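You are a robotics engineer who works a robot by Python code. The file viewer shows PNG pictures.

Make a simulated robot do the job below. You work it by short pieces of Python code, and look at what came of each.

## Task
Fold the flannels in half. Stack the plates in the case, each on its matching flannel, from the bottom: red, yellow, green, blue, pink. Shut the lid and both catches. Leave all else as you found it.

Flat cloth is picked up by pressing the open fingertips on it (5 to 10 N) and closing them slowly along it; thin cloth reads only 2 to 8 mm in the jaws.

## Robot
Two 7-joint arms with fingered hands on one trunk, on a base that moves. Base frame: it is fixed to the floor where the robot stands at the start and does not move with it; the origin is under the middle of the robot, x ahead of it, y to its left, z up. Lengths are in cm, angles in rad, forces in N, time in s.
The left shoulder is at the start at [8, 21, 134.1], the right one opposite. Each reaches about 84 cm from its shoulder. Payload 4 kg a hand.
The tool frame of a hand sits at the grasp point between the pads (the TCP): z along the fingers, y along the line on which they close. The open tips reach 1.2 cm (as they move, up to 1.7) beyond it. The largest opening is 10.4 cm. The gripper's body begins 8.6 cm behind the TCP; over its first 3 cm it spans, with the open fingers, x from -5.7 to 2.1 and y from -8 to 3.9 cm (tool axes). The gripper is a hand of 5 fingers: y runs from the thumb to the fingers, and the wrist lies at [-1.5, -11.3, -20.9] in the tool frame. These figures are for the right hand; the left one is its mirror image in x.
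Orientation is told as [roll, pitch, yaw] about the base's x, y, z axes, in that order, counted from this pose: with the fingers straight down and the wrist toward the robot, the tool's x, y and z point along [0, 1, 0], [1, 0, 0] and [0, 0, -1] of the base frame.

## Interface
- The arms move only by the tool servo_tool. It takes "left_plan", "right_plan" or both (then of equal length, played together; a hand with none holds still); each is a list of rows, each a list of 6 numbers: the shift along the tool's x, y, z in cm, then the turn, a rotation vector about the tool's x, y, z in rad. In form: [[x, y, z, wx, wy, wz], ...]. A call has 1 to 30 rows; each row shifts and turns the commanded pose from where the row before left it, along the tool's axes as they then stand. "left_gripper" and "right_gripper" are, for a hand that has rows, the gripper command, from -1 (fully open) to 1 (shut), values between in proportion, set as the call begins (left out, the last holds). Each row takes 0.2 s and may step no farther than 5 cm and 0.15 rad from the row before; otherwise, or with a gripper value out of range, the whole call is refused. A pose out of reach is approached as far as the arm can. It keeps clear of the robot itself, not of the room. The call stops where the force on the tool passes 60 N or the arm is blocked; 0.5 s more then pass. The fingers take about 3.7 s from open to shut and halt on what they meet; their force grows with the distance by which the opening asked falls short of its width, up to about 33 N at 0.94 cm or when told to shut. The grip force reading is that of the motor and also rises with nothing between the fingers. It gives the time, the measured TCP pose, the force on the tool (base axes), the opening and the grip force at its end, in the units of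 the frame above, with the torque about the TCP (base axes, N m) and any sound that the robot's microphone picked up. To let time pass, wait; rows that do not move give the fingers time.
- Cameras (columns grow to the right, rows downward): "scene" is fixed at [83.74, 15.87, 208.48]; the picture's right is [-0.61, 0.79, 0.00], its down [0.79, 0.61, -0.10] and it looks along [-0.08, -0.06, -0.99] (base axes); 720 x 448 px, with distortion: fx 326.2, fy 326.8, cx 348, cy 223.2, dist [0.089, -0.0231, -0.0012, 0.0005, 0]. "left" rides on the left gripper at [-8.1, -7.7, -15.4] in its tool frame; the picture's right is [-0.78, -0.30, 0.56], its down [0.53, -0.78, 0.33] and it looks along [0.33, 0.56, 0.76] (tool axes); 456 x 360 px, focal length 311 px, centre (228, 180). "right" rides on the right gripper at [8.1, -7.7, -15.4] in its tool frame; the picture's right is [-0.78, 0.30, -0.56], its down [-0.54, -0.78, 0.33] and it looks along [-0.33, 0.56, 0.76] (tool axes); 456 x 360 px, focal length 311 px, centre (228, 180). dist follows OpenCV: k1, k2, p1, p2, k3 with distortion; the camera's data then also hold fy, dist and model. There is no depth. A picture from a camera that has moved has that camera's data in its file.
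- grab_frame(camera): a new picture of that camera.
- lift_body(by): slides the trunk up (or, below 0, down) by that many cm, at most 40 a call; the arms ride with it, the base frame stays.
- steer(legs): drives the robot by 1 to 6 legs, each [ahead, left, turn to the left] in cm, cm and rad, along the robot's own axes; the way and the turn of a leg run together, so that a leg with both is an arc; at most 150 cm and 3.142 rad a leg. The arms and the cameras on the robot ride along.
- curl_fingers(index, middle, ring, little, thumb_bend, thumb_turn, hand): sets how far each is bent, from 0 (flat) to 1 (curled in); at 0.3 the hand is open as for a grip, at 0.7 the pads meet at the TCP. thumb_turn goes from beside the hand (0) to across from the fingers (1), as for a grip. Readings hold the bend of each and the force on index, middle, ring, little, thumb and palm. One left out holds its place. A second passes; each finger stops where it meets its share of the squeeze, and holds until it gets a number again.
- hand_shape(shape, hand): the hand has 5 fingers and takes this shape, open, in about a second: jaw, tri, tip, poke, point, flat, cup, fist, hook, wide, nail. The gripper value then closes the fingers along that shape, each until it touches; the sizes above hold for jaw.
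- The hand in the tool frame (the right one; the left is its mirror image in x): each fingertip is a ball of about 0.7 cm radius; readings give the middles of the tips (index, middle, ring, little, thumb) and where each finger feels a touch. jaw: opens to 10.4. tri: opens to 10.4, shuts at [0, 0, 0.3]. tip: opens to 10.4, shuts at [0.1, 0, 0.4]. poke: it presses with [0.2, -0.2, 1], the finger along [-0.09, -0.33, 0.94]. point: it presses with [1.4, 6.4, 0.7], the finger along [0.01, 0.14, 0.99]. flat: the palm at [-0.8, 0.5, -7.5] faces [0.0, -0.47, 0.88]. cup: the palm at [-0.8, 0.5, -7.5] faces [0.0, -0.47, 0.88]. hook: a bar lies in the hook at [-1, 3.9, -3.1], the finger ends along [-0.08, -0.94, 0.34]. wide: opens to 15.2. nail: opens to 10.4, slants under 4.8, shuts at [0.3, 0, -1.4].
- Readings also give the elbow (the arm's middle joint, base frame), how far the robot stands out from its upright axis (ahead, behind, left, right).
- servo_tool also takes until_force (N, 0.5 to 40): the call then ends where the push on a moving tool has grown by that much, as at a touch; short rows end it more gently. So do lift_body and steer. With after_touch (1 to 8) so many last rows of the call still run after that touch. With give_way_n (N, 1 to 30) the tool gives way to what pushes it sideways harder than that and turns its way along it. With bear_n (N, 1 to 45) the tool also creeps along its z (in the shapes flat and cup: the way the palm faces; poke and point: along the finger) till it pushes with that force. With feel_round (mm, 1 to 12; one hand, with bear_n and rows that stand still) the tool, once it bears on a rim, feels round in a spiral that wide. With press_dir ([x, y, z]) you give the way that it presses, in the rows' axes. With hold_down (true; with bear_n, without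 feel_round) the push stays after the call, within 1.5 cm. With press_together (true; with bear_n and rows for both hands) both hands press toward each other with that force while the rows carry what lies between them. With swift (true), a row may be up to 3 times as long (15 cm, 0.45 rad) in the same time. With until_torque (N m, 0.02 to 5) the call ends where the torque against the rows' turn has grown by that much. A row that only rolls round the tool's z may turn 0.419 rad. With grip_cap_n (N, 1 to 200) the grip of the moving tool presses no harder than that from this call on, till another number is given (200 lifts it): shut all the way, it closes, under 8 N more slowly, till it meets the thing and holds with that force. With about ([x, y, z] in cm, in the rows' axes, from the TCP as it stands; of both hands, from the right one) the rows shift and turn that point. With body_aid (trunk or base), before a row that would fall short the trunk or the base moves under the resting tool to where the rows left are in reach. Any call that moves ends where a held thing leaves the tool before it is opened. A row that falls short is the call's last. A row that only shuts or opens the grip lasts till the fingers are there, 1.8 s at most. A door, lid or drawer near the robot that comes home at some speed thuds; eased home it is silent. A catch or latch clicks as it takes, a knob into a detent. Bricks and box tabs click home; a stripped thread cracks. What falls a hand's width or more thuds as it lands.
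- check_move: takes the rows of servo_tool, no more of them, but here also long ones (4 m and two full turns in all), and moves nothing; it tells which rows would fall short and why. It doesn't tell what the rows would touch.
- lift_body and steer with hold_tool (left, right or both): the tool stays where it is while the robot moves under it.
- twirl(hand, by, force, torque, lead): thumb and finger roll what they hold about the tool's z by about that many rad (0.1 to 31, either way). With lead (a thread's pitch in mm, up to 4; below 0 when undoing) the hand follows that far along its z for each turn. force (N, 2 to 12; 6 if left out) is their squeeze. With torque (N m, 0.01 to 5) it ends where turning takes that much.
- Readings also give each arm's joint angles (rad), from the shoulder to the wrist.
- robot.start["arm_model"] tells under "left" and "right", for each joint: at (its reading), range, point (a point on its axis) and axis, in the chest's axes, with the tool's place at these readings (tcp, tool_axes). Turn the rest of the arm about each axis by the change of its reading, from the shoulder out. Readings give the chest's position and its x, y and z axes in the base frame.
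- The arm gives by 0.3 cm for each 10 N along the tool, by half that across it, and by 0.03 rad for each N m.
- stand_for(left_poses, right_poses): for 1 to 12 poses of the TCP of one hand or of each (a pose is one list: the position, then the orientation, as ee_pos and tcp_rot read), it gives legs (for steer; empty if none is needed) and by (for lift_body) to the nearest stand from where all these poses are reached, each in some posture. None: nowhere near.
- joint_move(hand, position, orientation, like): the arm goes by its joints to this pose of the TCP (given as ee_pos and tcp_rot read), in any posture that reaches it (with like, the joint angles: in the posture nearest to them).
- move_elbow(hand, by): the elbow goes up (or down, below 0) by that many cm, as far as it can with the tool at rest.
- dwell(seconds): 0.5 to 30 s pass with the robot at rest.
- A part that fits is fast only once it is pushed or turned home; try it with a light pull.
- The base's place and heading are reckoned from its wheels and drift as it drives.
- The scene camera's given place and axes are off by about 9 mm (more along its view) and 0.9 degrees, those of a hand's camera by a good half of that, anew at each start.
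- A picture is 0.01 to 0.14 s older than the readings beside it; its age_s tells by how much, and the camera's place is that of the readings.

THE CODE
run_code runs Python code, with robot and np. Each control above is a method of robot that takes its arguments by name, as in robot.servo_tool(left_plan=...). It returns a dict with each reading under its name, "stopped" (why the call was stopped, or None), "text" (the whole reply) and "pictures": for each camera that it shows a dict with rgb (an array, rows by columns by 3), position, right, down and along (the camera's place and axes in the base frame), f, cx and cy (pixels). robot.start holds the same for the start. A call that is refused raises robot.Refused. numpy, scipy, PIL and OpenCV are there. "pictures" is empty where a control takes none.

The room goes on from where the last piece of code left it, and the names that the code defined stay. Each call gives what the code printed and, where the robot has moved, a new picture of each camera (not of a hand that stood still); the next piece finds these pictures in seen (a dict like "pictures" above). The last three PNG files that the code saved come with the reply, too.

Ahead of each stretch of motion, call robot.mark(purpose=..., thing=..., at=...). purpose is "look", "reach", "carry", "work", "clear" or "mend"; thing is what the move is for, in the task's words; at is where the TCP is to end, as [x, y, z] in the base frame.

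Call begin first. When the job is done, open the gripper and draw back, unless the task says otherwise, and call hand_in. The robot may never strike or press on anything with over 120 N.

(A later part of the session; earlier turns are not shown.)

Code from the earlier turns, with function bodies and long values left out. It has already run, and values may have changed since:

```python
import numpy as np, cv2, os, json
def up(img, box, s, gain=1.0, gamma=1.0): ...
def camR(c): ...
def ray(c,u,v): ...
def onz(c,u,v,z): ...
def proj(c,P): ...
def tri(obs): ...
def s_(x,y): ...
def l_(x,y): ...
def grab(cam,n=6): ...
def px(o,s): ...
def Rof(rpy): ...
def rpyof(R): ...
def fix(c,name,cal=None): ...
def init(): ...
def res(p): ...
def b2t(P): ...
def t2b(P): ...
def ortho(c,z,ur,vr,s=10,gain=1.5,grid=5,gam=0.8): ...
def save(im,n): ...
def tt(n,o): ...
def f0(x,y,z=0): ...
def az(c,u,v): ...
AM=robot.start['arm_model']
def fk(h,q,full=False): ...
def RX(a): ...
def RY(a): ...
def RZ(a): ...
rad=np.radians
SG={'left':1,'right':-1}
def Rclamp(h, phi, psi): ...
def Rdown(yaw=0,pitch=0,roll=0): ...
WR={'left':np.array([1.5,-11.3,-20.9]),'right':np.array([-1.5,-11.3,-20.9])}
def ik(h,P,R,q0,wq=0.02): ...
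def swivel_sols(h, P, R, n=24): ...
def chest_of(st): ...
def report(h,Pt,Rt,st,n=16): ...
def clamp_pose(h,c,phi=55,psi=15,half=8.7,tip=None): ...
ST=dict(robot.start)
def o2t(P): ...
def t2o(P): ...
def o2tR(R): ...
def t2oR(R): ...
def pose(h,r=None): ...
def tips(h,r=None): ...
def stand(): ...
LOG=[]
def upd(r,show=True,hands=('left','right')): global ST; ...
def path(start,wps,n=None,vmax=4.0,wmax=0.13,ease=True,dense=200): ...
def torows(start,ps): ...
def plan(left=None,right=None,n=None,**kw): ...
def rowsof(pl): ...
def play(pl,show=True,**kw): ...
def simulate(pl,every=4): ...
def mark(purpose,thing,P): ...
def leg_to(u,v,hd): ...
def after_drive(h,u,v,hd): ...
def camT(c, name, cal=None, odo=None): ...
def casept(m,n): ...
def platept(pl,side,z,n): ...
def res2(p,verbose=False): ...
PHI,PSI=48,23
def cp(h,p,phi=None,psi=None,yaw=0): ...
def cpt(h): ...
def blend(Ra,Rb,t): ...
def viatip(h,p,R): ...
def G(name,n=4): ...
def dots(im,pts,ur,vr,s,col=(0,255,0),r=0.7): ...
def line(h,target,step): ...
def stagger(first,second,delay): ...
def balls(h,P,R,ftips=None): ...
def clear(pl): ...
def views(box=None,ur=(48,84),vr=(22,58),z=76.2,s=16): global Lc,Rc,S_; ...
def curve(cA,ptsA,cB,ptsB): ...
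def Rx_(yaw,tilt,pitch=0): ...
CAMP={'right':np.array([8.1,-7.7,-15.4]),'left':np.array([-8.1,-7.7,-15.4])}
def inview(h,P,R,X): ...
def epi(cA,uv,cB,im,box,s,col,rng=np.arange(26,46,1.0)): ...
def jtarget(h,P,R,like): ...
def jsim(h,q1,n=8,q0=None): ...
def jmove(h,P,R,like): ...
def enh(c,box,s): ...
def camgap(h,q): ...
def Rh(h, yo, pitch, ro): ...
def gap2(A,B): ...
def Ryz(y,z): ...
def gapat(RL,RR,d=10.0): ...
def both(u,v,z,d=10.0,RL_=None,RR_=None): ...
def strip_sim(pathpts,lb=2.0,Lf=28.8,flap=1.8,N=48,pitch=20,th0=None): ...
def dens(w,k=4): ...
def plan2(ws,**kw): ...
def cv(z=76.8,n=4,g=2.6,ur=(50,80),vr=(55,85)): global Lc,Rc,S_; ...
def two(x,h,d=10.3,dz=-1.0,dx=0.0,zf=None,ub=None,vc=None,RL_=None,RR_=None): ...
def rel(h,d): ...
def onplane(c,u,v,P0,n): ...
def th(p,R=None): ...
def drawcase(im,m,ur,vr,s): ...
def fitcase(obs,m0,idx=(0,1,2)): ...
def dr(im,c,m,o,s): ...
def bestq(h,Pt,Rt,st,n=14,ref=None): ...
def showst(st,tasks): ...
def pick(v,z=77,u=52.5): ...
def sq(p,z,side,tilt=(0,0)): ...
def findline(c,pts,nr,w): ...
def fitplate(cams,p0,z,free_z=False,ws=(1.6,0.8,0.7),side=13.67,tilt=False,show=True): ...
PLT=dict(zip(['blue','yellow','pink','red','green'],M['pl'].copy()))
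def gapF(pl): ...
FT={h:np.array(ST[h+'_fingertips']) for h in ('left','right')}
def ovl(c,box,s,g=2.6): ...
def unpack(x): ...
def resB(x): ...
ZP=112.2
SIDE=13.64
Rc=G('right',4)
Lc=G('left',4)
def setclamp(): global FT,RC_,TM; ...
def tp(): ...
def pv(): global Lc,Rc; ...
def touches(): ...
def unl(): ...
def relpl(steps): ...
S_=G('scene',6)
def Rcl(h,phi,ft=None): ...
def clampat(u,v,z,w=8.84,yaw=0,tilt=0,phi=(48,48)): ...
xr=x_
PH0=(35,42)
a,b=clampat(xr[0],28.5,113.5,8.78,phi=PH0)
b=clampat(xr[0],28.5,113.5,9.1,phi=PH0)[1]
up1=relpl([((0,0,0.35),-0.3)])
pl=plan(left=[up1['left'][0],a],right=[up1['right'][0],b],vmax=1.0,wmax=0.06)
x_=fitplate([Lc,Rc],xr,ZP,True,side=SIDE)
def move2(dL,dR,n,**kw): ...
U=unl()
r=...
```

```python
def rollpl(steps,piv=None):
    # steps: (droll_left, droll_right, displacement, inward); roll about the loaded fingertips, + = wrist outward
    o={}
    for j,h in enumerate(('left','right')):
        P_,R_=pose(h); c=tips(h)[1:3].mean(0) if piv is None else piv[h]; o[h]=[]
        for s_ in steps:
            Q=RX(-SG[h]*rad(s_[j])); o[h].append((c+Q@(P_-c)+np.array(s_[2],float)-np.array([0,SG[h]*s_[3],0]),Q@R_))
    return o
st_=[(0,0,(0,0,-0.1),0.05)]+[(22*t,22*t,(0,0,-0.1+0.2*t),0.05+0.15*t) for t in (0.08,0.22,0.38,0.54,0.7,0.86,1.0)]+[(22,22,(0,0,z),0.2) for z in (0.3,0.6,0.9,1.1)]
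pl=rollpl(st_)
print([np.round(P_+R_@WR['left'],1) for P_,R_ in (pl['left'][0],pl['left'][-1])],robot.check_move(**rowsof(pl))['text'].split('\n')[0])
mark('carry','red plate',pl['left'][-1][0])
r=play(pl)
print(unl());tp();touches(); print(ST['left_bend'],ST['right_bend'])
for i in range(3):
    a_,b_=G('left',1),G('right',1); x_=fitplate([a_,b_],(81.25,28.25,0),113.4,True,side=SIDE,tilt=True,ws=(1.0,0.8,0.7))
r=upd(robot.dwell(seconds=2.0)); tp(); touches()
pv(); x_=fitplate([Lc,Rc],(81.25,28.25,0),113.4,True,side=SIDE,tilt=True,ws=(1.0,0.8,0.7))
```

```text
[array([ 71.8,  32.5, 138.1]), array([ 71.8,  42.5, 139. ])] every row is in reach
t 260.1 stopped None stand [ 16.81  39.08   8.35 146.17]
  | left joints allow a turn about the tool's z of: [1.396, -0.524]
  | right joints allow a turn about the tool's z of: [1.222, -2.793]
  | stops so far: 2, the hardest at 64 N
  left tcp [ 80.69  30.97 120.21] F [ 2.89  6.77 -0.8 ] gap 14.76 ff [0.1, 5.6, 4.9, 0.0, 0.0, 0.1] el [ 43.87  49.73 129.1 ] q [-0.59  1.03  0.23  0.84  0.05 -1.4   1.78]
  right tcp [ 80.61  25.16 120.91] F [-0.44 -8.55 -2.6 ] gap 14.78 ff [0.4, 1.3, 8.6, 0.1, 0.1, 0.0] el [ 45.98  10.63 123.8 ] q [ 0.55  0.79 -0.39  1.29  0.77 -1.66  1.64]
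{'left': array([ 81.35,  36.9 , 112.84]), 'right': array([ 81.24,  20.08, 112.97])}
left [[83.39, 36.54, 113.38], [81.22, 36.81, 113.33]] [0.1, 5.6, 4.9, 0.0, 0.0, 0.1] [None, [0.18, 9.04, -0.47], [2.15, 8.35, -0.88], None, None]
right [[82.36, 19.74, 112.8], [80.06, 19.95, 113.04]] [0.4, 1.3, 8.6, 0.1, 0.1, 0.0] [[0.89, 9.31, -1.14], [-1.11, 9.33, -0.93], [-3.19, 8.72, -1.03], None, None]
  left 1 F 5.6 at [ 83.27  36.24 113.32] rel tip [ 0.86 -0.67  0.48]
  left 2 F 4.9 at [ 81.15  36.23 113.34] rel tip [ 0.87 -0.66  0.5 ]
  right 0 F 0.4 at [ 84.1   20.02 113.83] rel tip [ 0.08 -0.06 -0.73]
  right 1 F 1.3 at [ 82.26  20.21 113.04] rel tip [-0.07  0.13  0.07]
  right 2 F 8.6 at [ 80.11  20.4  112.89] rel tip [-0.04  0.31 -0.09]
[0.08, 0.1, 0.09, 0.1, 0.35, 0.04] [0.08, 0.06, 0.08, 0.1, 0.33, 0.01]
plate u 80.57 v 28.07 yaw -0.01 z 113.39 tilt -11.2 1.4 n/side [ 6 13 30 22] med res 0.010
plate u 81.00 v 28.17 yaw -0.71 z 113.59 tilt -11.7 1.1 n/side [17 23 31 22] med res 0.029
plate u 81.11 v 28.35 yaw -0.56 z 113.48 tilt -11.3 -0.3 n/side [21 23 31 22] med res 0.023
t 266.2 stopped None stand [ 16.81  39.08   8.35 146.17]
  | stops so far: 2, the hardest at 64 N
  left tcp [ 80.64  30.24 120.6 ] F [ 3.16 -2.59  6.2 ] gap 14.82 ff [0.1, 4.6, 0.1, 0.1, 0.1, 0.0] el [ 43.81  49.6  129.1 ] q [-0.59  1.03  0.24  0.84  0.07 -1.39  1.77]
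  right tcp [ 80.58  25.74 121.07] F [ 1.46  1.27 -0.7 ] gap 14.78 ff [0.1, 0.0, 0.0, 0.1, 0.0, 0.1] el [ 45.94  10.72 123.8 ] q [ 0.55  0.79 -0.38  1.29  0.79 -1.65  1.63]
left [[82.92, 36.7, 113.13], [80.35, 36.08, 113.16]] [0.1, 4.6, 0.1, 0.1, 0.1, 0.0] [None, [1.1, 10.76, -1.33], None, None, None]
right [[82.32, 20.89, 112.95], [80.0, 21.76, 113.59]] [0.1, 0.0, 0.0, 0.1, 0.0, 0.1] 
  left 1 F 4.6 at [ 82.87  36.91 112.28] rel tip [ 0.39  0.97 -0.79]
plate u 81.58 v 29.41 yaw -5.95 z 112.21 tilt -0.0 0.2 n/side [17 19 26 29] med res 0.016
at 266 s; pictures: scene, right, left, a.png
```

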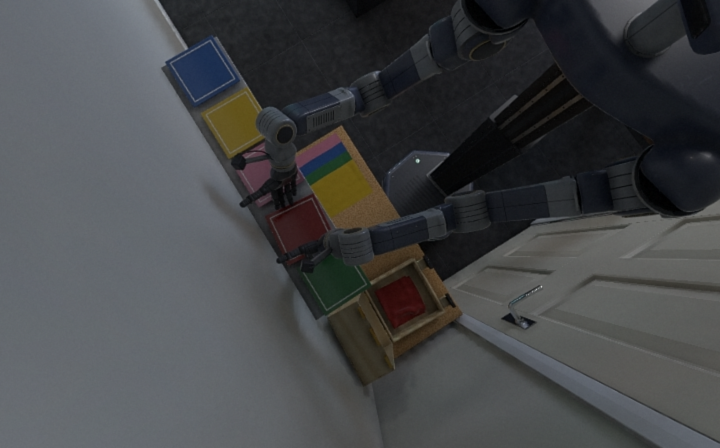

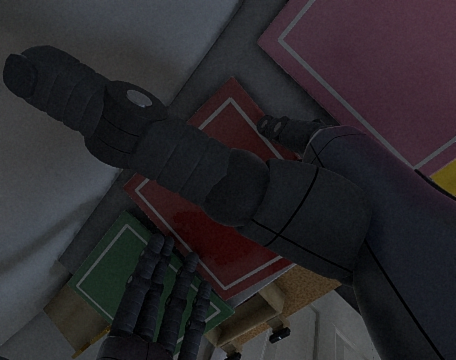

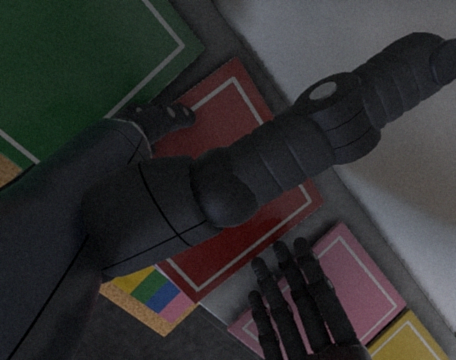

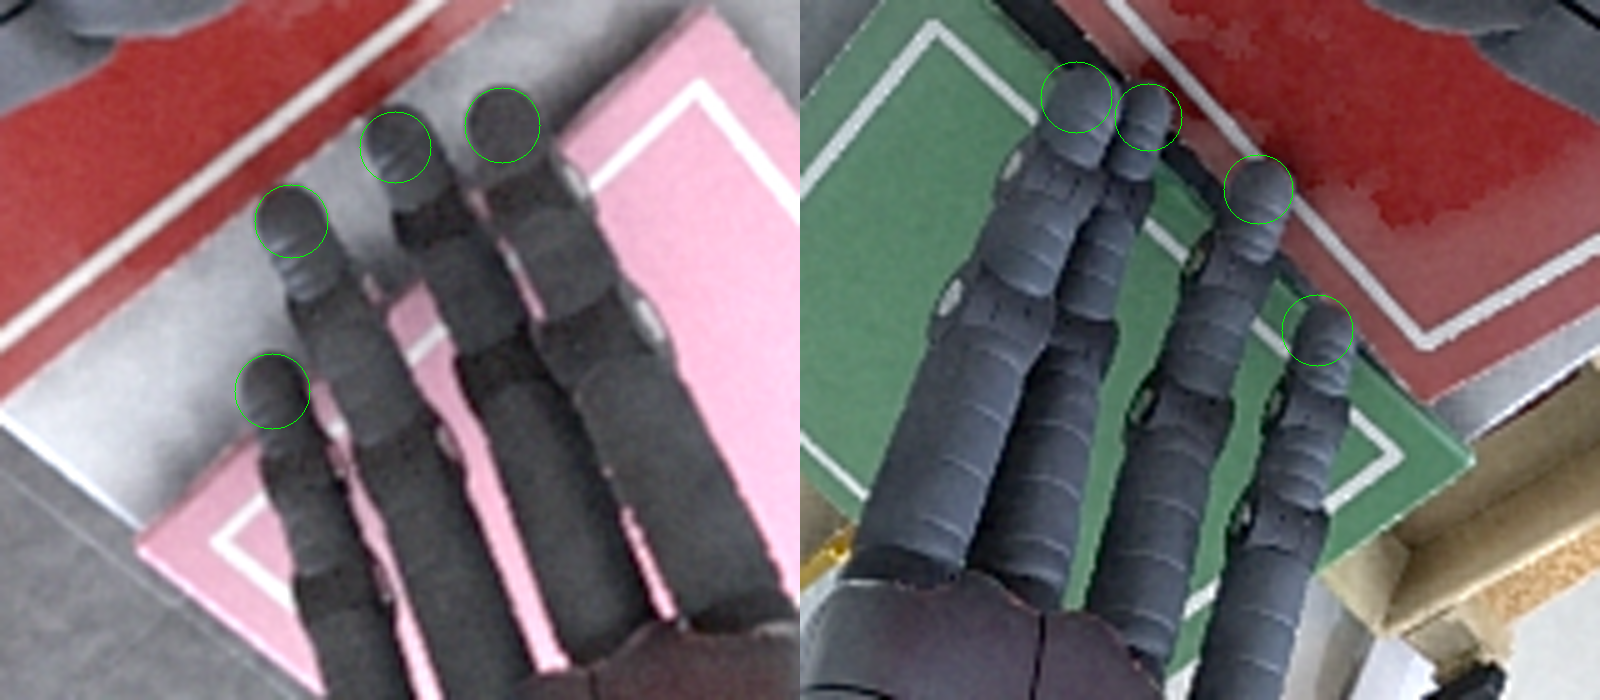

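```python
S_=G('scene',8)
print('green',end=' '); xg=fitplate([Lc,Rc],(80.8,46.2,0),ZP,False,side=SIDE)
print('pink',end=' '); xp=fitplate([Lc,Rc],(80.8,9.3,0),ZP,False,side=SIDE)
save(ortho(S_,ZP,(66,94),(-2,60),24,2.4),'a.png')
save(up(Rc['rgb'],(0,0,456,360),3,2.6,0.75),'b.png')
```

```text
green plate u 80.72 v 46.61 yaw 0.47 z 112.20 tilt 0.0 0.0 n/side [26 10 10 18] med res 0.012
pink plate u 80.86 v 9.37 yaw 0.13 z 112.20 tilt 0.0 0.0 n/side [25  6 30  9] med res 0.011
at 266 s; pictures: a.png, b.png
```

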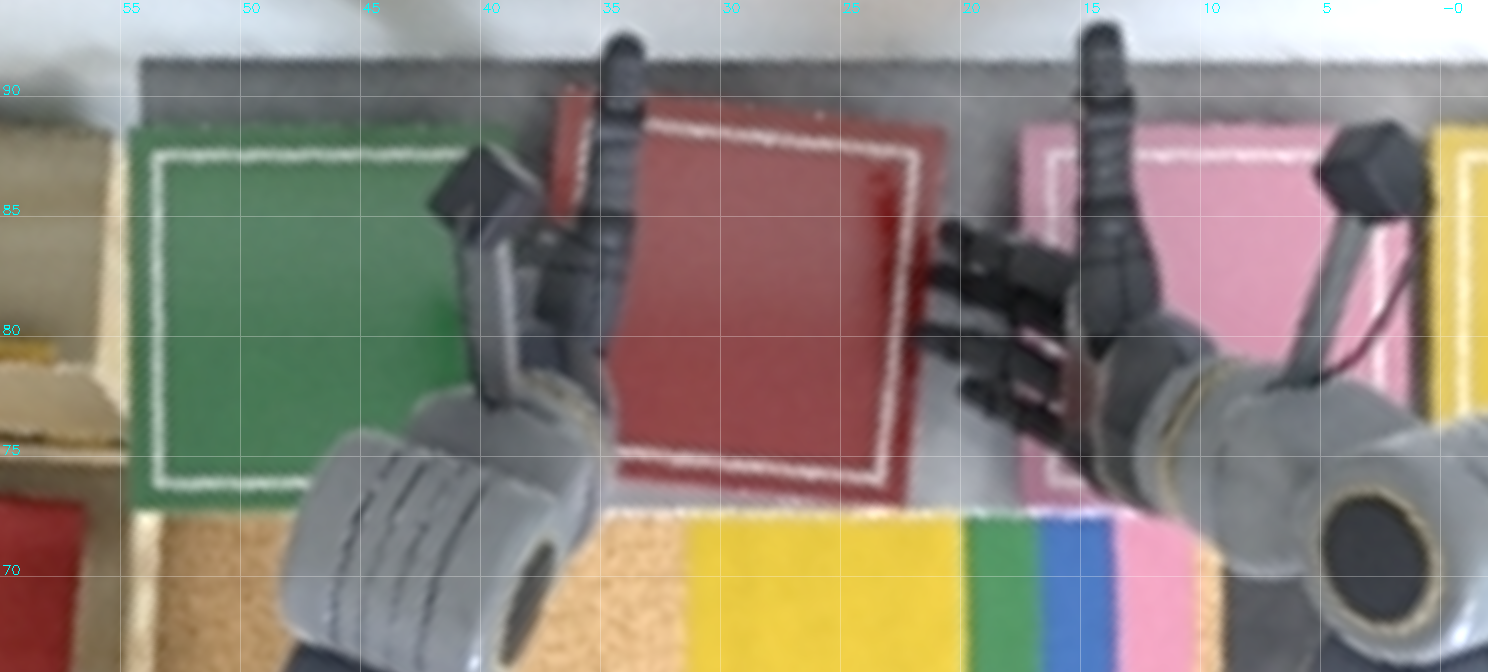

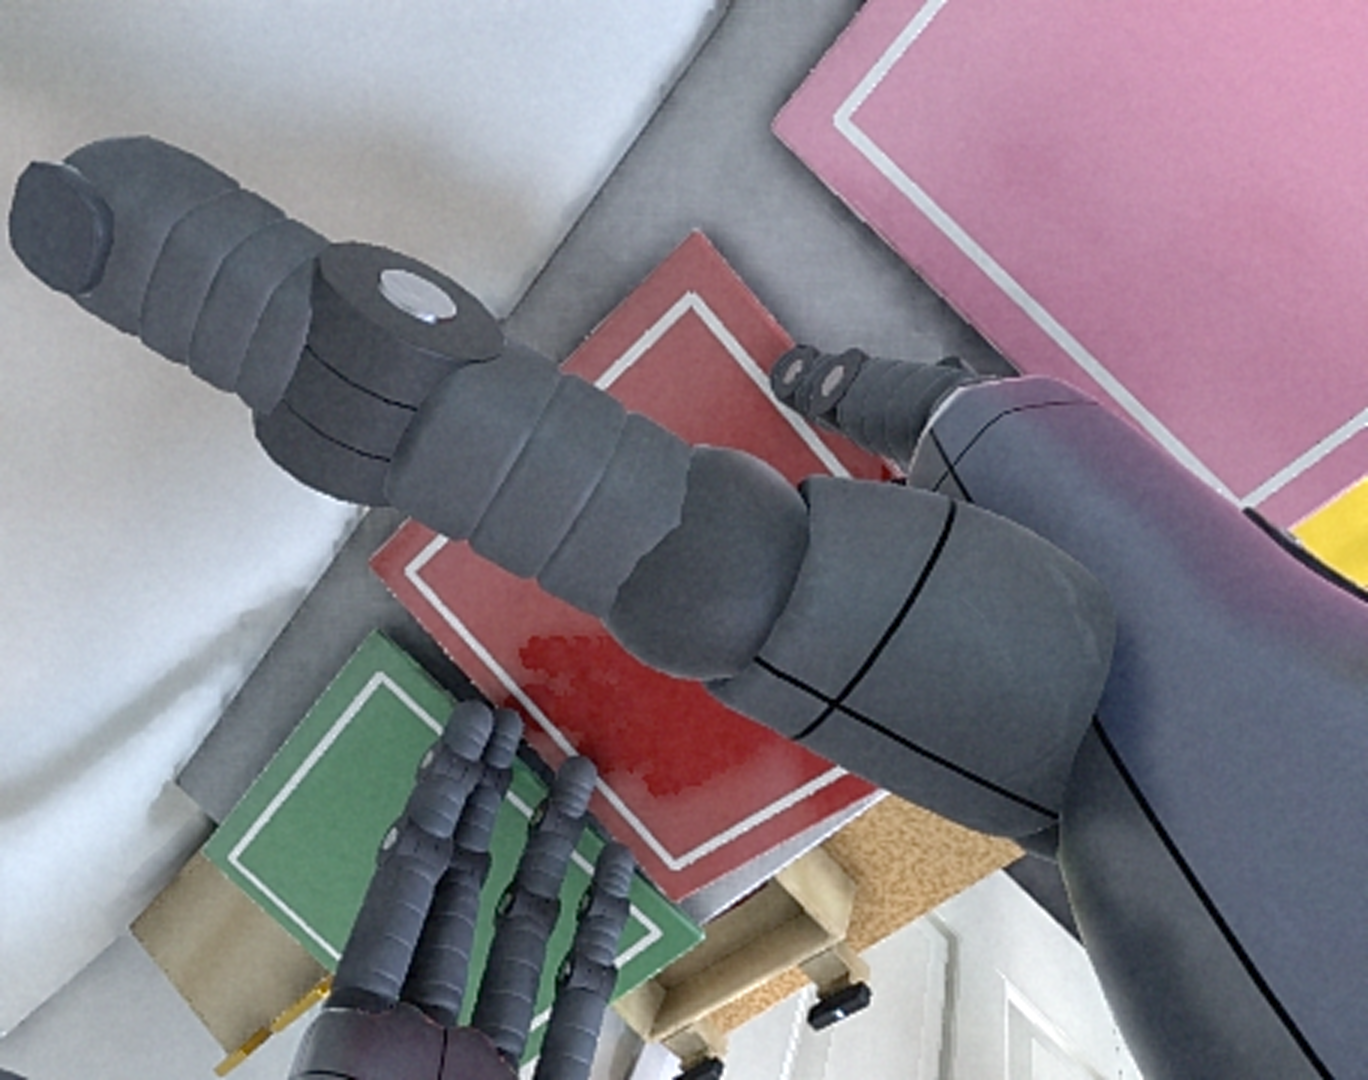

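```python
def one(st,h,tasks,ref=None):
    print('STAND',st); q=ref
    for nm,P_,R_ in tasks:
        q,e,el,d,mg=bestq(h,np.array(P_,float),R_,st,ref=q); print('  %-8s d%.0f e%.2f mg%.2f wr%s el%s q%s'%(nm,d,e,mg,np.round(np.array(P_)+R_@WR[h]).astype(int),np.round(el).astype(int),np.round(q,1)))
s0=stand()
lay=[('out',(58,45,113),Rdown(30,60)),('over',(65.5,62,100),Rdown(90,50)),('touch',(65.5,67,87),Rdown(90,58)),('mid',(65.5,64.5,83),Rdown(90,45)),('end',(65.5,65,80),Rdown(90,15))]
for z in (114,120,126):
  for v in (30,-26):
    one((s0[0],s0[1],s0[2],z),'right',[('drag',(75,v,109.5),Rdown(0,80)),('pinch',(70.7,v,112),Rdown(0,88)),('lift',(66,v,118),Rdown(0,65))]+(lay if v==30 else []),ref=np.array([0.3,0.2,-0.3,1.6,1.0,0.3,-1.0]))
print([ (l['time'],l['right_finger_gap'],l['right_fingertips']) for l in LOG if l.get('right_shape')=='tri' and l['right_finger_gap']>3.5][-3:])
print(sorted({(round(l['left_finger_gap']),str(np.array(l['left_fingertips'])[[0,1,4]].round(1).tolist())) for l in LOG if l.get('left_shape')=='tri' and l['left_finger_gap']>2})[::3])
```

```text
STAND (np.float64(16.81039385369998), np.float64(39.07751600979359), np.float64(8.345625346471946), 114)
  drag     d29 e0.00 mg0.57 wr[ 52  28 102] el[30 20 84] q[-0.   0.1 -0.2  2.   1.8  0.3 -2. ]
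  pinch    d27 e0.00 mg0.49 wr[ 49  28 101] el[27 19 84] q[-0.   0.  -0.2  2.1  1.3  0.3 -1.5]
  lift     d18 e0.00 mg0.09 wr[ 42  28 117] el[40 23 87] q[-0.2  0.5 -0.3  2.4  2.6  1.2 -2.9]
  out      d16 e0.00 mg0.10 wr[ 38  32 114] el[35 22 85] q[-0.3  0.3 -0.4  2.5  2.8  1.1 -2.9]
  over     d45 e0.00 mg0.00 wr[ 67  39 105] el[ 55  11 106] q[ 0.4  1.3 -1.6  1.3  2.9 -0.5 -1.6]
  touch    d53 e0.00 mg0.00 wr[67 43 88] el[50 19 95] q[ 0.1  0.9 -1.3  0.9  2.9 -0.7 -2.1]
  mid      d51 e0.00 mg0.12 wr[67 42 90] el[52 17 97] q[ 0.2  1.  -1.5  1.   2.7 -0.6 -1.9]
  end      d52 e0.00 mg0.19 wr[67 49 97] el[ 57  24 111] q[-0.   1.4 -2.   0.9  2.7 -0.4 -1.2]
STAND (np.float64(16.81039385369998), np.float64(39.07751600979359), np.float64(8.345625346471946), 114)
  drag     d55 e0.00 mg0.28 wr[ 52 -28 102] el[ 29 -10 110] q[ 1.6  1.4 -1.8  0.7  0.9  1.   0.8]
  pinch    d53 e0.00 mg0.17 wr[ 49 -28 101] el[ 26 -10 109] q[ 1.7  1.4 -1.7  0.8  0.9  1.1  0.8]
  lift     d49 e0.06 mg0.00 wr[ 42 -28 117] el[ 21  -8 124] q[ 1.9  1.9 -2.   1.1  1.   0.9  1.1]
STAND (np.float64(16.81039385369998), np.float64(39.07751600979359), np.float64(8.345625346471946), 120)
  drag     d32 e0.00 mg0.69 wr[ 52  28 102] el[27 19 90] q[ 0.1  0.  -0.3  1.9  1.1  0.3 -1.3]
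  pinch    d30 e0.00 mg0.61 wr[ 49  28 101] el[23 19 90] q[ 0.1 -0.1 -0.4  2.   0.7  0.4 -0.9]
  lift     d18 e0.00 mg0.15 wr[ 42  28 117] el[32 18 90] q[ 0.2  0.2 -0.6  2.4  2.4  1.  -2.7]
  out      d18 e0.00 mg0.15 wr[ 38  32 114] el[26 18 90] q[ 0.1 -0.  -0.8  2.4  2.7  0.8 -2.8]
  over     d47 e0.00 mg0.00 wr[ 67  39 105] el[ 54  12 108] q[ 0.4  1.1 -1.6  1.2  2.9 -0.5 -1.7]
  touch    d56 e0.00 mg0.00 wr[67 43 88] el[49 22 99] q[-0.   0.8 -1.2  0.6  2.9 -0.9 -2.2]
  mid      d55 e0.00 mg0.15 wr[67 42 90] el[ 50  19 100] q[ 0.1  0.8 -1.3  0.7  2.7 -0.7 -2. ]
  end      d54 e0.00 mg0.32 wr[67 49 97] el[ 56  24 110] q[-0.1  1.2 -1.9  0.8  2.5 -0.5 -1.3]
STAND (np.float64(16.81039385369998), np.float64(39.07751600979359), np.float64(8.345625346471946), 120)
  drag     d56 e0.00 mg0.33 wr[ 52 -28 102] el[ 30  -8 110] q[ 1.5  1.2 -1.5  0.6  0.5  1.1  0.9]
  pinch    d55 e0.00 mg0.23 wr[ 49 -28 101] el[ 27  -8 108] q[ 1.6  1.2 -1.5  0.7  0.6  1.1  0.9]
  lift     d50 e0.22 mg0.00 wr[ 42 -28 117] el[ 21 -10 122] q[ 1.9  1.6 -1.8  1.1  0.7  0.8  1.1]
STAND (np.float64(16.81039385369998), np.float64(39.07751600979359), np.float64(8.345625346471946), 126)
  drag     d36 e0.00 mg0.84 wr[ 52  28 102] el[24 19 96] q[ 0.3 -0.  -0.5  1.7  0.7  0.5 -0.8]
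  pinch    d34 e0.00 mg0.77 wr[ 49  28 101] el[21 20 97] q[ 0.3 -0.2 -0.5  1.8  0.4  0.6 -0.6]
  lift     d20 e0.00 mg0.23 wr[ 42  28 117] el[ 16  40 107] q[ 1.3 -0.9 -1.2  2.3  0.6 -0.4 -1.3]
  out      d21 e0.00 mg0.25 wr[ 38  32 114] el[  9  32 105] q[ 0.8 -0.8 -1.   2.3  0.7 -0.5 -1.3]
  over     d49 e0.89 mg0.00 wr[ 67  39 105] el[ 29  44 109] q[ 1.9 -1.  -1.6  1.2  0.5 -1.7 -1.8]
  touch    d60 e1.51 mg0.00 wr[67 43 88] el[ 29  40 104] q[ 1.9 -0.8 -1.6  0.7  0.7 -1.6 -2.2]
  mid      d58 e1.38 mg0.00 wr[67 42 90] el[ 29  40 104] q[ 1.9 -0.8 -1.6  0.7  0.5 -1.5 -2.1]
  end      d57 e1.08 mg0.00 wr[67 49 97] el[ 29  44 109] q[ 1.9 -1.  -1.6  0.8 -0.1 -1.2 -1.8]
STAND (np.float64(16.81039385369998), np.float64(39.07751600979359), np.float64(8.345625346471946), 126)
  drag     d59 e0.00 mg0.30 wr[ 52 -28 102] el[ 34  -6 112] q[ 1.4  1.1 -1.3  0.3  0.3  1.2  0.9]
  pinch    d58 e0.00 mg0.34 wr[ 49 -28 101] el[ 30  -6 111] q[ 1.5  1.  -1.3  0.5  0.3  1.3  0.9]
  lift     d50 e0.23 mg0.00 wr[ 42 -28 117] el[ 21  -9 118] q[ 1.9  1.3 -1.5  1.   0.1  0.8  1.3]
[(170.2, 4.48, [[0.9, 2.99, 0.37], [-0.85, 3.06, 0.43], [-2.47, -0.71, -5.57], [-3.62, -0.77, -6.2], [-0.07, -3.04, 0.32]]), (175.9, 3.63, [[0.78, 2.59, 0.41], [-0.95, 2.53, 0.38], [-2.47, -0.71, -5.57], [-3.62, -0.77, -6.2], [0.02, -2.66, 0.35]]), (177.1, 3.63, [[0.78, 2.59, 0.41], [-0.95, 2.53, 0.38], [-2.47, -0.71, -5.57], [-3.62, -0.77, -6.2], [0.02, -2.66, 0.35]])]
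[(3, '[[-0.9, 2.2, 0.4], [1.0, 2.2, 0.4], [-0.0, -2.2, 0.3]]'), (3, '[[-1.0, 2.0, 0.4], [0.8, 2.2, 0.4], [0.0, -2.3, 0.3]]'), (4, '[[-1.0, 2.6, 0.4], [0.9, 2.4, 0.3], [0.0, -2.6, 0.3]]'), (7, '[[-0.9, 4.1, 0.4], [0.8, 4.1, 0.4], [0.0, -4.2, 0.3]]')]
at 266 s; pictures: none, as the robot has not moved
```

```python
P_,R_,pts,ax=fk('right',np.zeros(7),True); print('flange axis in tool',R_.T@ax[6],'zero pose pts',pts.round(1).tolist(),'axes',ax.round(2).tolist())
def fam(h,P_,R_,st,n=60,br=-1):
    c,C=chest_of(st); Pc=C.T@(np.array(P_,float)-c); Rc_=C.T@R_; rg=np.array(AM[h]['range']); out=[]
    for q in swivel_sols(h,Pc,Rc_,n):
        if br and q[5]*br<0: continue
        el=C@fk(h,q,True)[2][3]+c; out.append((el,q,np.minimum(q-rg[:,0],rg[:,1]-q).min()))
    out.sort(key=lambda t:t[1][2]); keep=[]
    for o in out:
        if not keep or np.linalg.norm(o[0]-keep[-1][0])>4: keep.append(o)
    return keep
for z in (112,):
    st=(s0[0],s0[1],s0[2],z)
    for nm,P_,R_ in [('pinch red',(70.7,30,112),Rdown(0,88)),('pinch green',(70.7,46,112),Rdown(0,88)),('pinch pink',(70.7,9,112),Rdown(0,88)),('pinch yel',(70.7,-8,112),Rdown(0,88)),('pinch blue',(70.7,-26,112),Rdown(0,88))]+lay[1:]:
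        print(nm,z)
        for el,q,mg in fam('right',P_,R_,st): print('    el',np.round(el).astype(int),'q',np.round(q,1),'mg %.2f'%mg)
```

```text
flange axis in tool [0.  0.6 0.8] zero pose pts [[7.6, -20.8, 7.1], [7.6, -20.8, 0.1], [7.6, -20.8, -8.9], [5.7, -20.9, -29.9], [7.7, -20.9, -39.5], [7.8, -20.9, -59.9], [7.8, -20.9, -66.9]] axes [[0.0, -0.0, -1.0], [0.0, -1.0, 0.0], [0.0, -0.0, -1.0], [0.0, -1.0, 0.0], [0.0, -0.0, -1.0], [0.0, -1.0, 0.0], [0.0, -0.0, -1.0]]
pinch red 112
    el [ 50   0 110] q [ 0.8  1.5 -2.   2.1 -0.9 -1.7  1.9] mg 0.29
    el [ 46  -1 100] q [ 0.9  1.2 -1.8  2.1 -1.1 -1.4  1.7] mg 0.45
    el [42  0 95] q [ 1.   0.9 -1.7  2.1 -1.2 -1.2  1.6] mg 0.45
    el [32 12 83] q [ 0.9  0.3 -1.3  2.1 -1.5 -0.6  1.4] mg 0.45
    el [29 19 82] q [ 0.2  0.1 -0.4  2.1 -1.6 -0.4  1.4] mg 0.45
    el [27 23 82] q [-1.2  0.2  1.   2.1 -1.7 -0.2  1.4] mg 0.45
    el [25 28 83] q [-1.4  0.3  1.4  2.1 -2.9 -0.   2.5] mg 0.00
    el [ 26  48 101] q [-1.4  1.2  1.9  2.1  1.4 -0.9 -2.3] mg 0.45
    el [ 37  47 122] q [-1.   1.9  2.3  2.1  1.  -1.6 -2.6] mg 0.28
    el [ 40  43 126] q [-0.9  2.   2.4  2.1  0.9 -1.7 -2.7] mg 0.12
pinch green 112
    el [28 32 85] q [ 1.8 -0.5 -2.4  1.8 -2.3 -0.5  1.6] mg 0.02
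    el [22 40 91] q [ 1.5 -0.8 -1.8  1.8  2.9 -0.3  2.5] mg 0.00
    el [53 15 97] q [ 0.2  1.1 -1.6  1.8 -1.1 -1.6  1.4] mg 0.44
    el [50 16 93] q [ 0.2  0.9 -1.4  1.8 -1.3 -1.4  1.4] mg 0.61
    el [37 24 84] q [-0.4  0.4 -0.4  1.8 -1.7 -0.8  1.3] mg 0.80
    el [33 27 83] q [-0.7  0.4  0.   1.8 -1.9 -0.7  1.4] mg 0.80
    el [30 30 84] q [-1.1  0.4  0.5  1.8 -2.1 -0.6  1.5] mg 0.78
    el [27 33 85] q [-1.4  0.5  0.9  1.8 -2.4 -0.4  1.7] mg 0.48
    el [24 37 88] q [-1.5  0.7  1.1  1.8 -2.9 -0.3  2.1] mg 0.00
    el [21 42 93] q [-1.6  0.9  1.4  1.8  2.5 -0.4  2.8] mg 0.23
    el [20 44 97] q [-1.7  1.   1.5  1.8  2.2 -0.5  3. ] mg 0.00
pinch pink 112
    el [ 32  -9 119] q [ 1.5  1.8 -2.2  2.1 -1.1 -1.4  2.6] mg 0.36
    el [ 27 -10 111] q [ 1.7  1.5 -2.   2.1 -1.3 -1.1  2.5] mg 0.21
    el [24  7 85] q [ 1.8  0.5 -1.4  2.1 -2.7 -0.1 -3. ] mg 0.00
    el [29 18 82] q [ 0.9  0.1 -0.3  2.1  1.7 -0.4 -1.4] mg 0.50
    el [32 24 83] q [-0.3  0.2  1.   2.1  1.5 -0.6 -1.4] mg 0.50
    el [ 24  -8 100] q [-1.4 -1.2  1.3  2.1 -1.5 -0.8  2.4] mg 0.00
    el [44 36 93] q [-0.5  0.9  1.7  2.1  1.2 -1.3 -1.5] mg 0.50
    el [24  7 85] q [-1.3 -0.4  1.8  2.1 -2.9 -0.1 -2.9] mg 0.00
    el [ 50  37 105] q [-0.4  1.3  1.9  2.1  1.  -1.6 -1.7] mg 0.38
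    el [ 53  35 114] q [-0.3  1.6  2.1  2.1  0.8 -1.9 -1.9] mg 0.13
pinch yel 112
    el [ 32  -7 126] q [ 1.5  2.  -2.6  1.6 -1.2 -1.5 -3. ] mg 0.00
    el [24  1 89] q [ 1.8  0.7 -1.1  1.6  2.9 -0.4 -2. ] mg 0.00
    el [33  9 84] q [ 1.2  0.5 -0.2  1.6  2.  -0.7 -1.4] mg 0.67
    el [36 12 84] q [ 0.9  0.5  0.2  1.6  1.8 -0.8 -1.4] mg 0.93
    el [45 17 88] q [ 0.4  0.7  1.   1.6  1.5 -1.2 -1.3] mg 0.81
    el [50 19 92] q [ 0.3  0.8  1.3  1.6  1.3 -1.4 -1.4] mg 0.63
    el [ 55  20 100] q [ 0.2  1.2  1.6  1.6  1.  -1.7 -1.5] mg 0.34
    el [21 -4 95] q [-1.2 -1.   1.7  1.6 -2.6 -0.5 -2.6] mg 0.18
    el [ 57  19 108] q [ 0.2  1.4  1.8  1.6  0.8 -1.9 -1.6] mg 0.15
pinch blue 112
    el [ 32  -9 118] q [ 1.5  1.7 -2.6  0.8 -1.4 -1.4 -2.4] mg 0.00
    el [ 26  -8 100] q [ 1.7  1.2 -1.2  0.8 -2.9 -0.9 -2.1] mg 0.00
    el [30 -5 96] q [ 1.6  1.  -0.7  0.8  2.9 -0.9 -1.9] mg 0.00
    el [35 -2 93] q [ 1.4  0.9 -0.2  0.8  2.3 -1.  -1.7] mg 0.50
    el [39 -1 93] q [ 1.2  0.9  0.2  0.8  2.  -1.1 -1.6] mg 0.65
    el [45  2 96] q [ 1.   1.   0.7  0.8  1.5 -1.3 -1.6] mg 0.67
    el [49  2 99] q [ 0.9  1.2  1.1  0.8  1.2 -1.5 -1.6] mg 0.52
    el [ 51   2 104] q [ 0.8  1.3  1.4  0.8  0.9 -1.6 -1.7] mg 0.40
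    el [31 -4 94] q [-1.6 -1.   2.6  0.8  2.7 -1.  -1.8] mg 0.00
over 112
    el [ 55  17 123] q [ 0.2  1.9 -2.3  1.3 -1.9 -0.8 -2.4] mg 0.24
    el [ 56  11 111] q [ 0.4  1.5 -1.8  1.3 -2.9 -0.5 -1.9] mg 0.00
    el [ 55  11 105] q [ 0.4  1.3 -1.5  1.3  2.9 -0.5 -1.5] mg 0.00
    el [52 14 96] q [ 0.3  1.  -1.1  1.3  2.1 -0.7 -1.1] mg 0.78
    el [50 16 93] q [ 0.2  0.9 -0.9  1.3  1.8 -0.8 -1. ] mg 1.02
    el [49 19 91] q [ 0.1  0.8 -0.7  1.3  1.7 -0.9 -1. ] mg 1.09
    el [46 24 89] q [-0.1  0.8 -0.3  1.3  1.5 -1.1 -1. ] mg 0.94
    el [43 30 89] q [-0.4  0.7  0.2  1.3  1.2 -1.3 -1. ] mg 0.73
    el [41 36 91] q [-0.7  0.8  0.7  1.3  1.  -1.5 -1.1] mg 0.54
    el [39 40 93] q [-0.8  0.9  0.9  1.3  0.8 -1.6 -1.2] mg 0.43
touch 112
    el [ 57  22 107] q [ 0.   1.4 -2.2  0.9 -2.  -0.9 -2.6] mg 0.35
    el [54 18 98] q [ 0.1  1.1 -1.7  0.9 -2.9 -0.7 -2.3] mg 0.00
    el [51 18 93] q [ 0.1  0.9 -1.3  0.9  2.9 -0.7 -2. ] mg 0.00
    el [45 22 88] q [-0.1  0.7 -0.7  0.9  2.2 -0.8 -1.7] mg 0.71
    el [43 26 87] q [-0.3  0.6 -0.3  0.9  1.8 -1.  -1.6] mg 0.89
    el [40 31 87] q [-0.6  0.6  0.3  0.9  1.5 -1.1 -1.6] mg 0.87
    el [38 35 89] q [-0.8  0.7  0.8  0.9  1.2 -1.3 -1.7] mg 0.73
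    el [37 40 93] q [-0.9  0.9  1.3  0.9  0.8 -1.4 -1.8] mg 0.57
mid 112
    el [ 56  17 102] q [ 0.2  1.2 -1.9  1.  -2.9 -0.6 -2.2] mg 0.00
    el [53 16 97] q [ 0.2  1.  -1.6  1.   2.9 -0.6 -1.9] mg 0.00
    el [47 20 89] q [ 0.1  0.7 -0.9  1.   1.9 -0.8 -1.5] mg 0.93
    el [43 23 87] q [-0.1  0.6 -0.4  1.   1.6 -0.9 -1.4] mg 0.98
    el [40 29 86] q [-0.5  0.6  0.2  1.   1.3 -1.1 -1.5] mg 0.87
    el [37 37 89] q [-0.8  0.8  1.   1.   0.8 -1.4 -1.6] mg 0.64
    el [37 40 92] q [-0.9  0.9  1.2  1.   0.6 -1.4 -1.7] mg 0.56
end 112
    el [ 57  23 110] q [-0.   1.5 -2.1  1.   2.7 -0.4 -1.2] mg 0.14
    el [ 55  21 100] q [ 0.   1.2 -1.4  1.   1.8 -0.7 -0.8] mg 0.93
    el [53 22 97] q [-0.   1.  -1.2  1.   1.5 -0.8 -0.8] mg 0.93
    el [49 26 92] q [-0.2  0.9 -0.7  1.   1.1 -1.  -0.8] mg 0.93
    el [44 31 90] q [-0.5  0.8  0.   1.   0.7 -1.2 -1. ] mg 0.79
    el [41 36 90] q [-0.7  0.8  0.4  1.   0.5 -1.3 -1.1] mg 0.70
    el [39 40 93] q [-0.9  0.9  0.8  1.   0.2 -1.4 -1.3] mg 0.64
at 266 s; pictures: none, as the robot has not moved
```

```python
def simseq(h,segs,q0=None,p0=None,every=3,vmax=2.0,wmax=0.08,st=None):
    # segs: (trunk z, [waypoints]); the pose rides with the trunk between segments
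    s_=stand() if st is None else np.array(st,float); q=np.array(ST[h+'_joint angles']) if q0 is None else q0; p=pose(h) if p0 is None else p0; z0=s_[3]; rg=np.array(AM[h]['range'])
    for z,wps in segs:
        p=(p[0]+[0,0,z-z0],p[1]); z0=z; c,C=chest_of((s_[0],s_[1],s_[2],z)); ps=path(p,wps,vmax=vmax,wmax=wmax,ease=False); print('trunk',z)
        for i,(P_,R_) in enumerate(ps):
            q2,e=ik(h,C.T@(P_-c),C.T@R_,q); dq=np.abs(q2-q).max(); q=q2
            if i%every==0 or i==len(ps)-1 or e>0.01 or dq>0.3:
                pts=fk(h,q,True)[2]@C.T+c; print('  %2d'%i,'tcp',np.round(P_).astype(int),'el',np.round(pts[3]).astype(int),'wr',np.round(pts[5]).astype(int),'q',np.round(q,1),'dq%.2f'%dq,'ERR %.2f'%e if e>0.01 else '')
        p=ps[-1]
    return q,p
A=lambda *a:np.array(a,float)
Rpre=Rdown(-6,80)
seg1=[(A(77,25,126),pose('right')[1]),(A(71,28,133),Rdown(-25,50)),(A(67.5,31,140.3),Rpre)]
seg2=[(A(75.2,30.1,110.3),Rpre),(A(75.2,30.1,109.3),Rpre),(A(70.6,30.6,109.3),Rpre),(A(71,30.5,112),Rdown(-6,88))]
seg3=[(A(71,30.5,117),Rdown(-6,80)),(A(69,38,124),Rdown(15,55)),(A(63,52,115),Rdown(55,45)),(A(65.5,62,100),Rdown(88,50)),(A(65.5,67,87),Rdown(88,58)),(A(65.5,64.5,83),Rdown(88,45)),(A(65.5,65,80),Rdown(88,15))]
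q_,p_=simseq('right',[(146.2,seg1),(116.2,seg2),(116.2,seg3)])
segL=[(A(77,36,126),pose('left')[1]),(A(68,60,134),Rdown(30,35)),(A(64,73,138),Rdown(0,45))]
q_,p_=simseq('left',[(146.2,segL)])
```

```text
trunk 146.2
   0 tcp [ 79  25 123] el [ 46  11 124] wr [ 71  11 140] q [ 0.6  0.8 -0.4  1.3  0.8 -1.7  1.6] dq0.04 
   3 tcp [ 77  25 126] el [ 46  10 124] wr [ 68  12 144] q [ 0.6  0.8 -0.4  1.5  0.8 -1.8  1.7] dq0.05 
   6 tcp [ 75  25 128] el [ 46   9 125] wr [ 66  15 147] q [ 0.6  0.8 -0.5  1.6  0.7 -1.9  1.7] dq0.04 
   9 tcp [ 75  25 129] el [ 47   9 126] wr [ 63  19 149] q [ 0.6  0.9 -0.6  1.7  0.5 -1.9  1.7] dq0.05 
  12 tcp [ 74  26 129] el [ 47   9 126] wr [ 61  23 149] q [ 0.6  0.9 -0.7  1.8  0.4 -1.9  1.6] dq0.05 
  15 tcp [ 74  26 130] el [ 48   8 127] wr [ 58  27 148] q [ 0.6  0.9 -0.9  1.9  0.2 -1.9  1.6] dq0.05 
  18 tcp [ 73  26 130] el [ 48   8 128] wr [ 56  30 147] q [ 0.6  0.9 -1.   1.9  0.1 -1.9  1.6] dq0.06 
  21 tcp [ 73  27 131] el [ 49   7 129] wr [ 54  33 144] q [ 0.6  1.  -1.2  2.  -0.1 -1.9  1.5] dq0.06 
  24 tcp [ 72  27 131] el [ 50   7 130] wr [ 52  35 142] q [ 0.6  1.  -1.4  2.  -0.3 -2.   1.5] dq0.06 
  27 tcp [ 71  28 133] el [ 51   7 132] wr [ 50  36 139] q [ 0.6  1.1 -1.6  2.  -0.4 -2.   1.5] dq0.06 
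  30 tcp [ 70  28 134] el [ 51   6 133] wr [ 48  35 136] q [ 0.6  1.1 -1.8  2.1 -0.6 -2.   1.5] dq0.06 
  33 tcp [ 69  30 137] el [ 51   4 136] wr [ 46  34 134] q [ 0.7  1.2 -1.9  2.1 -0.8 -1.9  1.6] dq0.06 
  36 tcp [ 68  31 140] el [ 51   3 138] wr [ 45  32 133] q [ 0.7  1.3 -2.1  2.1 -1.  -1.9  1.7] dq0.06 
trunk 116.2
   0 tcp [ 69  31 110] el [ 51   2 109] wr [ 47  32 103] q [ 0.7  1.3 -2.   2.1 -0.9 -1.8  1.7] dq0.06 
   3 tcp [ 75  30 110] el [ 51   2 110] wr [ 52  31 103] q [ 0.7  1.3 -2.   1.9 -0.8 -1.7  1.8] dq0.05 
   6 tcp [ 71  31 109] el [ 51   2 108] wr [ 48  31 102] q [ 0.7  1.3 -2.   2.  -0.9 -1.8  1.7] dq0.05 
   8 tcp [ 71  30 112] el [ 51   2 110] wr [ 50  31 101] q [ 0.7  1.3 -2.   2.  -1.  -1.8  1.8] dq0.03 
trunk 116.2
   0 tcp [ 71  30 114] el [ 51   2 111] wr [ 49  31 104] q [ 0.7  1.4 -2.   2.1 -0.9 -1.8  1.7] dq0.10 
   3 tcp [ 71  31 119] el [ 50   0 114] wr [ 48  30 114] q [ 0.8  1.5 -1.7  2.2 -0.5 -1.6  1.6] dq0.15 
   6 tcp [ 70  34 123] el [ 51   0 117] wr [ 47  30 122] q [ 0.8  1.6 -1.3  2.2 -0.  -1.5  1.4] dq0.17 
   9 tcp [ 69  38 124] el [ 51   2 119] wr [ 47  30 127] q [ 0.7  1.7 -1.1  2.2  0.4 -1.4  1.3] dq0.10 
  12 tcp [ 67  43 122] el [ 52   2 117] wr [ 47  30 126] q [ 0.7  1.6 -1.1  2.2  0.5 -1.2  1.2] dq0.06 
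  15 tcp [ 64  47 119] el [ 52   3 116] wr [ 48  31 125] q [ 0.7  1.6 -1.2  2.2  0.5 -1.   1.1] dq0.06 
  18 tcp [ 63  52 115] el [ 53   3 114] wr [ 51  32 122] q [ 0.7  1.5 -1.3  2.1  0.6 -0.7  1. ] dq0.10 
  21 tcp [ 64  56 111] el [ 53   4 113] wr [ 55  34 117] q [ 0.6  1.5 -1.5  1.9  0.6 -0.4  0.9] dq0.12 
  24 tcp [ 65  59 106] el [ 54   7 115] wr [ 61  36 112] q [ 0.5  1.5 -1.7  1.7  0.7  0.   0.8] dq0.14 
  27 tcp [ 65  62 101] el [ 56  11 116] wr [ 65  38 106] q [ 0.4  1.5 -1.9  1.4  0.7  0.4  0.8] dq0.13 
  30 tcp [66 64 96] el [ 56  15 110] wr [66 41 99] q [ 0.3  1.4 -1.9  1.2  0.7  0.5  0.8] dq0.06 
  33 tcp [66 66 90] el [ 55  18 106] wr [66 43 92] q [ 0.1  1.2 -1.9  1.   0.6  0.7  0.7] dq0.08 
  36 tcp [66 66 85] el [ 55  19 104] wr [66 42 89] q [ 0.1  1.1 -1.9  0.9  0.6  0.7  0.7] dq0.05 
  39 tcp [66 65 82] el [ 56  20 108] wr [66 43 91] q [ 0.1  1.3 -2.1  0.9  0.6  0.5  0.8] dq0.06 
  42 tcp [66 65 80] el [ 57  24 113] wr [66 46 95] q [-0.1  1.4 -2.3  0.9  0.6  0.4  1.1] dq0.10 
  44 tcp [66 65 80] el [ 56  29 117] wr [66 49 97] q [-0.2  1.6 -2.5  0.9  0.6  0.4  1.3] dq0.13 
trunk 146.2
   0 tcp [ 80  31 122] el [ 44  50 129] wr [ 71  44 140] q [-0.6  1.   0.2  0.9  0.1 -1.4  1.8] dq0.04 
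   3 tcp [ 77  35 126] el [ 43  51 128] wr [ 68  47 144] q [-0.6  1.   0.2  1.1  0.1 -1.6  1.7] dq0.07 
   6 tcp [ 76  39 127] el [ 43  52 128] wr [ 66  48 147] q [-0.5  1.   0.2  1.2  0.  -1.8  1.6] dq0.04 
   9 tcp [ 74  42 129] el [ 44  53 128] wr [ 64  48 149] q [-0.5  1.   0.   1.3 -0.1 -1.8  1.5] dq0.04 
  12 tcp [ 73  45 130] el [ 44  55 127] wr [ 61  47 150] q [-0.4  0.9 -0.1  1.4 -0.2 -1.9  1.4] dq0.05 
  15 tcp [ 72  48 131] el [ 43  56 126] wr [ 58  46 150] q [-0.4  0.9 -0.2  1.5 -0.3 -1.9  1.2] dq0.05 
  18 tcp [ 71  51 131] el [ 42  58 125] wr [ 56  46 149] q [-0.3  0.8 -0.3  1.7 -0.4 -1.9  1.1] dq0.05 
  21 tcp [ 70  54 132] el [ 41  61 124] wr [ 53  47 148] q [-0.2  0.8 -0.4  1.8 -0.5 -1.8  0.9] dq0.05 
  24 tcp [ 69  58 133] el [ 39  63 122] wr [ 50  49 146] q [-0.1  0.7 -0.6  1.9 -0.6 -1.7  0.8] dq0.06 
  27 tcp [ 67  62 135] el [ 34  66 119] wr [ 47  55 145] q [ 0.1  0.5 -0.6  2.1 -0.5 -1.5  0.6] dq0.10 
  30 tcp [ 66  68 136] el [ 30  67 118] wr [ 43  65 145] q [ 0.4  0.4 -0.5  2.2 -0.  -1.3  0.2] dq0.20 
  33 tcp [ 64  73 138] el [ 28  70 118] wr [ 41  74 145] q [ 0.7  0.4 -0.3  2.2  0.6 -1.2 -0.2] dq0.21
at 266 s; pictures: none, as the robot has not moved
```

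```python
def simq(h,st,q,p,wps,vmax=2.0,wmax=0.08):
    c,C=chest_of(st); out=[]
    for P_,R_ in path(p,wps,vmax=vmax,wmax=wmax,ease=False):
        q2,e=ik(h,C.T@(P_-c),C.T@R_,q); out.append((q2,e,np.abs(q2-q).max(),C@fk(h,q2,True)[2][3]+c)); q=q2
    return out
def summ(h,out):
    Q=np.array([o[0] for o in out]); rg=np.array(AM[h]['range']); E=np.array([o[3] for o in out])
    return 'err %.2f dq %.2f mg %.2f j6 %.1f..%.1f j5 %.1f..%.1f elz %.0f..%.0f end q%s el%s'%(max(o[1] for o in out),max(o[2] for o in out),np.minimum(Q-rg[:,0],rg[:,1]-Q).min(),Q[:,5].min(),Q[:,5].max(),Q[:,4].min(),Q[:,4].max(),E[:,2].min(),E[:,2].max(),np.round(Q[-1],1),np.round(E[-1]).astype(int))
for z in (112,116,120):
    st=(s0[0],s0[1],s0[2],z); p=(A(67.5,31,110.3),Rpre); print('trunk',z)
    for el,q,mg in fam('right',*p,st):
        if el[1]<22 and el[2]<112: print(np.round(el).astype(int),np.round(q,1),summ('right',simq('right',st,q,p,seg2+seg3)))
```

```text
trunk 112
[45  3 94] [ 0.8  0.9 -1.8  2.2 -1.1 -1.5  1.3] err 0.00 dq 0.23 mg 0.34 j6 -1.6..-0.6 j5 -1.2..2.2 elz 88..107 end q[ 0.   1.1 -1.3  1.   1.5 -0.8 -0.7] el[54 21 97]
[42  5 90] [ 0.9  0.8 -1.7  2.2 -1.2 -1.4  1.3] err 0.00 dq 0.20 mg 0.34 j6 -1.6..-0.7 j5 -1.2..2.1 elz 88..105 end q[-0.   1.  -1.2  1.   1.4 -0.8 -0.7] el[53 22 96]
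[35 10 84] [ 0.9  0.4 -1.5  2.2 -1.3 -1.   1.1] err 0.00 dq 0.22 mg 0.34 j6 -1.6..-0.8 j5 -1.4..2.0 elz 85..102 end q[-0.1  0.9 -0.9  1.   1.3 -0.9 -0.7] el[51 23 94]
[29 17 82] [ 0.6  0.1 -1.1  2.2 -1.4 -0.7  1. ] err 0.00 dq 0.24 mg 0.34 j6 -1.6..-0.7 j5 -1.5..1.9 elz 82..101 end q[-0.1  0.9 -0.8  1.   1.2 -1.  -0.8] el[49 24 92]
[27 20 82] [-1.   0.1  0.6  2.2 -1.4 -0.6  1. ] err 0.00 dq 0.47 mg 0.34 j6 -1.7..-0.3 j5 -1.7..1.1 elz 82..99 end q[-0.7  0.8  0.5  1.   0.4 -1.3 -1.1] el[40 37 91]
trunk 116
[44  2 98] [ 0.9  0.9 -1.9  2.1 -1.2 -1.5  1.5] err 0.00 dq 0.47 mg 0.31 j6 -1.5..-0.2 j5 -1.2..2.3 elz 92..110 end q[-0.   1.1 -1.5  0.9  1.8 -0.6 -0.8] el[ 54  22 103]
[29 11 87] [ 1.3  0.3 -1.9  2.1 -1.5 -0.9  1.3] err 0.00 dq 0.30 mg 0.31 j6 -1.5..-0.6 j5 -1.7..2.1 elz 86..102 end q[-0.1  0.9 -1.1  0.9  1.4 -0.8 -0.8] el[51 23 98]
[23 19 86] [ 0.5 -0.1 -0.9  2.1 -1.7 -0.6  1.3] err 0.00 dq 0.31 mg 0.31 j6 -1.6..-0.6 j5 -1.9..2.0 elz 86..100 end q[-0.1  0.9 -0.9  0.9  1.3 -0.9 -0.9] el[49 24 96]
[26 16 86] [-1.3 -0.1  0.8  2.1 -1.6 -0.7  1.3] err 0.00 dq 0.57 mg 0.31 j6 -1.6..-0.3 j5 -1.9..1.2 elz 86..99 end q[-0.7  0.8  0.5  0.9  0.4 -1.2 -1.2] el[39 36 94]
[29 12 87] [-1.9 -0.2  1.3  2.1 -1.5 -0.9  1.3] err 1.18 dq 1.73 mg 0.00 j6 -0.6..1.5 j5 -2.9..-1.6 elz 86..133 end q[-0.5  0.7 -0.1  0.9 -2.4  1.1  2.1] el[43 30 93]
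trunk 120
[26 12 91] [ 1.8  0.2 -2.3  2.1 -1.7 -0.8  1.5] err 1.10 dq 0.63 mg 0.00 j6 -1.7..-0.3 j5 -2.1..0.7 elz 90..108 end q[ 1.9 -1.1 -1.6  0.9 -0.2 -1.2 -1.7] el[ 29  46 105]
[ 43   2 102] [ 0.9  0.9 -2.   2.1 -1.3 -1.6  1.6] err 0.00 dq 0.18 mg 0.03 j6 -1.5..0.9 j5 -1.3..0.9 elz 102..118 end q[-0.2  1.5 -2.5  0.8  0.7  0.4  1.2] el[ 56  30 118]
[20 21 91] [ 0.5 -0.2 -0.8  2.1 -2.1 -0.5  1.7] err 0.00 dq 0.34 mg 0.30 j6 -1.4..-0.5 j5 -2.2..2.2 elz 90..101 end q[-0.1  0.9 -1.1  0.8  1.5 -0.7 -1. ] el[ 50  23 101]
[22 17 91] [-0.2 -0.1 -0.2  2.1 -1.9 -0.6  1.6] err 0.00 dq 0.36 mg 0.30 j6 -1.4..-0.5 j5 -2.1..1.8 elz 90..97 end q[-0.3  0.8 -0.4  0.8  1.1 -0.9 -1.1] el[45 27 97]
[26 11 91] [-1.5 -0.2  0.9  2.1 -1.7 -0.9  1.5] err 0.00 dq 0.65 mg 0.27 j6 -1.4..-0.2 j5 -2.1..1.3 elz 90..100 end q[-0.7  0.8  0.5  0.8  0.5 -1.1 -1.3] el[40 35 97]
[32  7 93] [-1.9 -0.4  1.1  2.1 -1.6 -1.1  1.5] err 0.00 dq 0.64 mg 0.00 j6 -1.4..-0.3 j5 -2.2..1.3 elz 90..100 end q[-0.7  0.8  0.5  0.8  0.5 -1.1 -1.3] el[40 35 97]
at 266 s; pictures: none, as the robot has not moved
```

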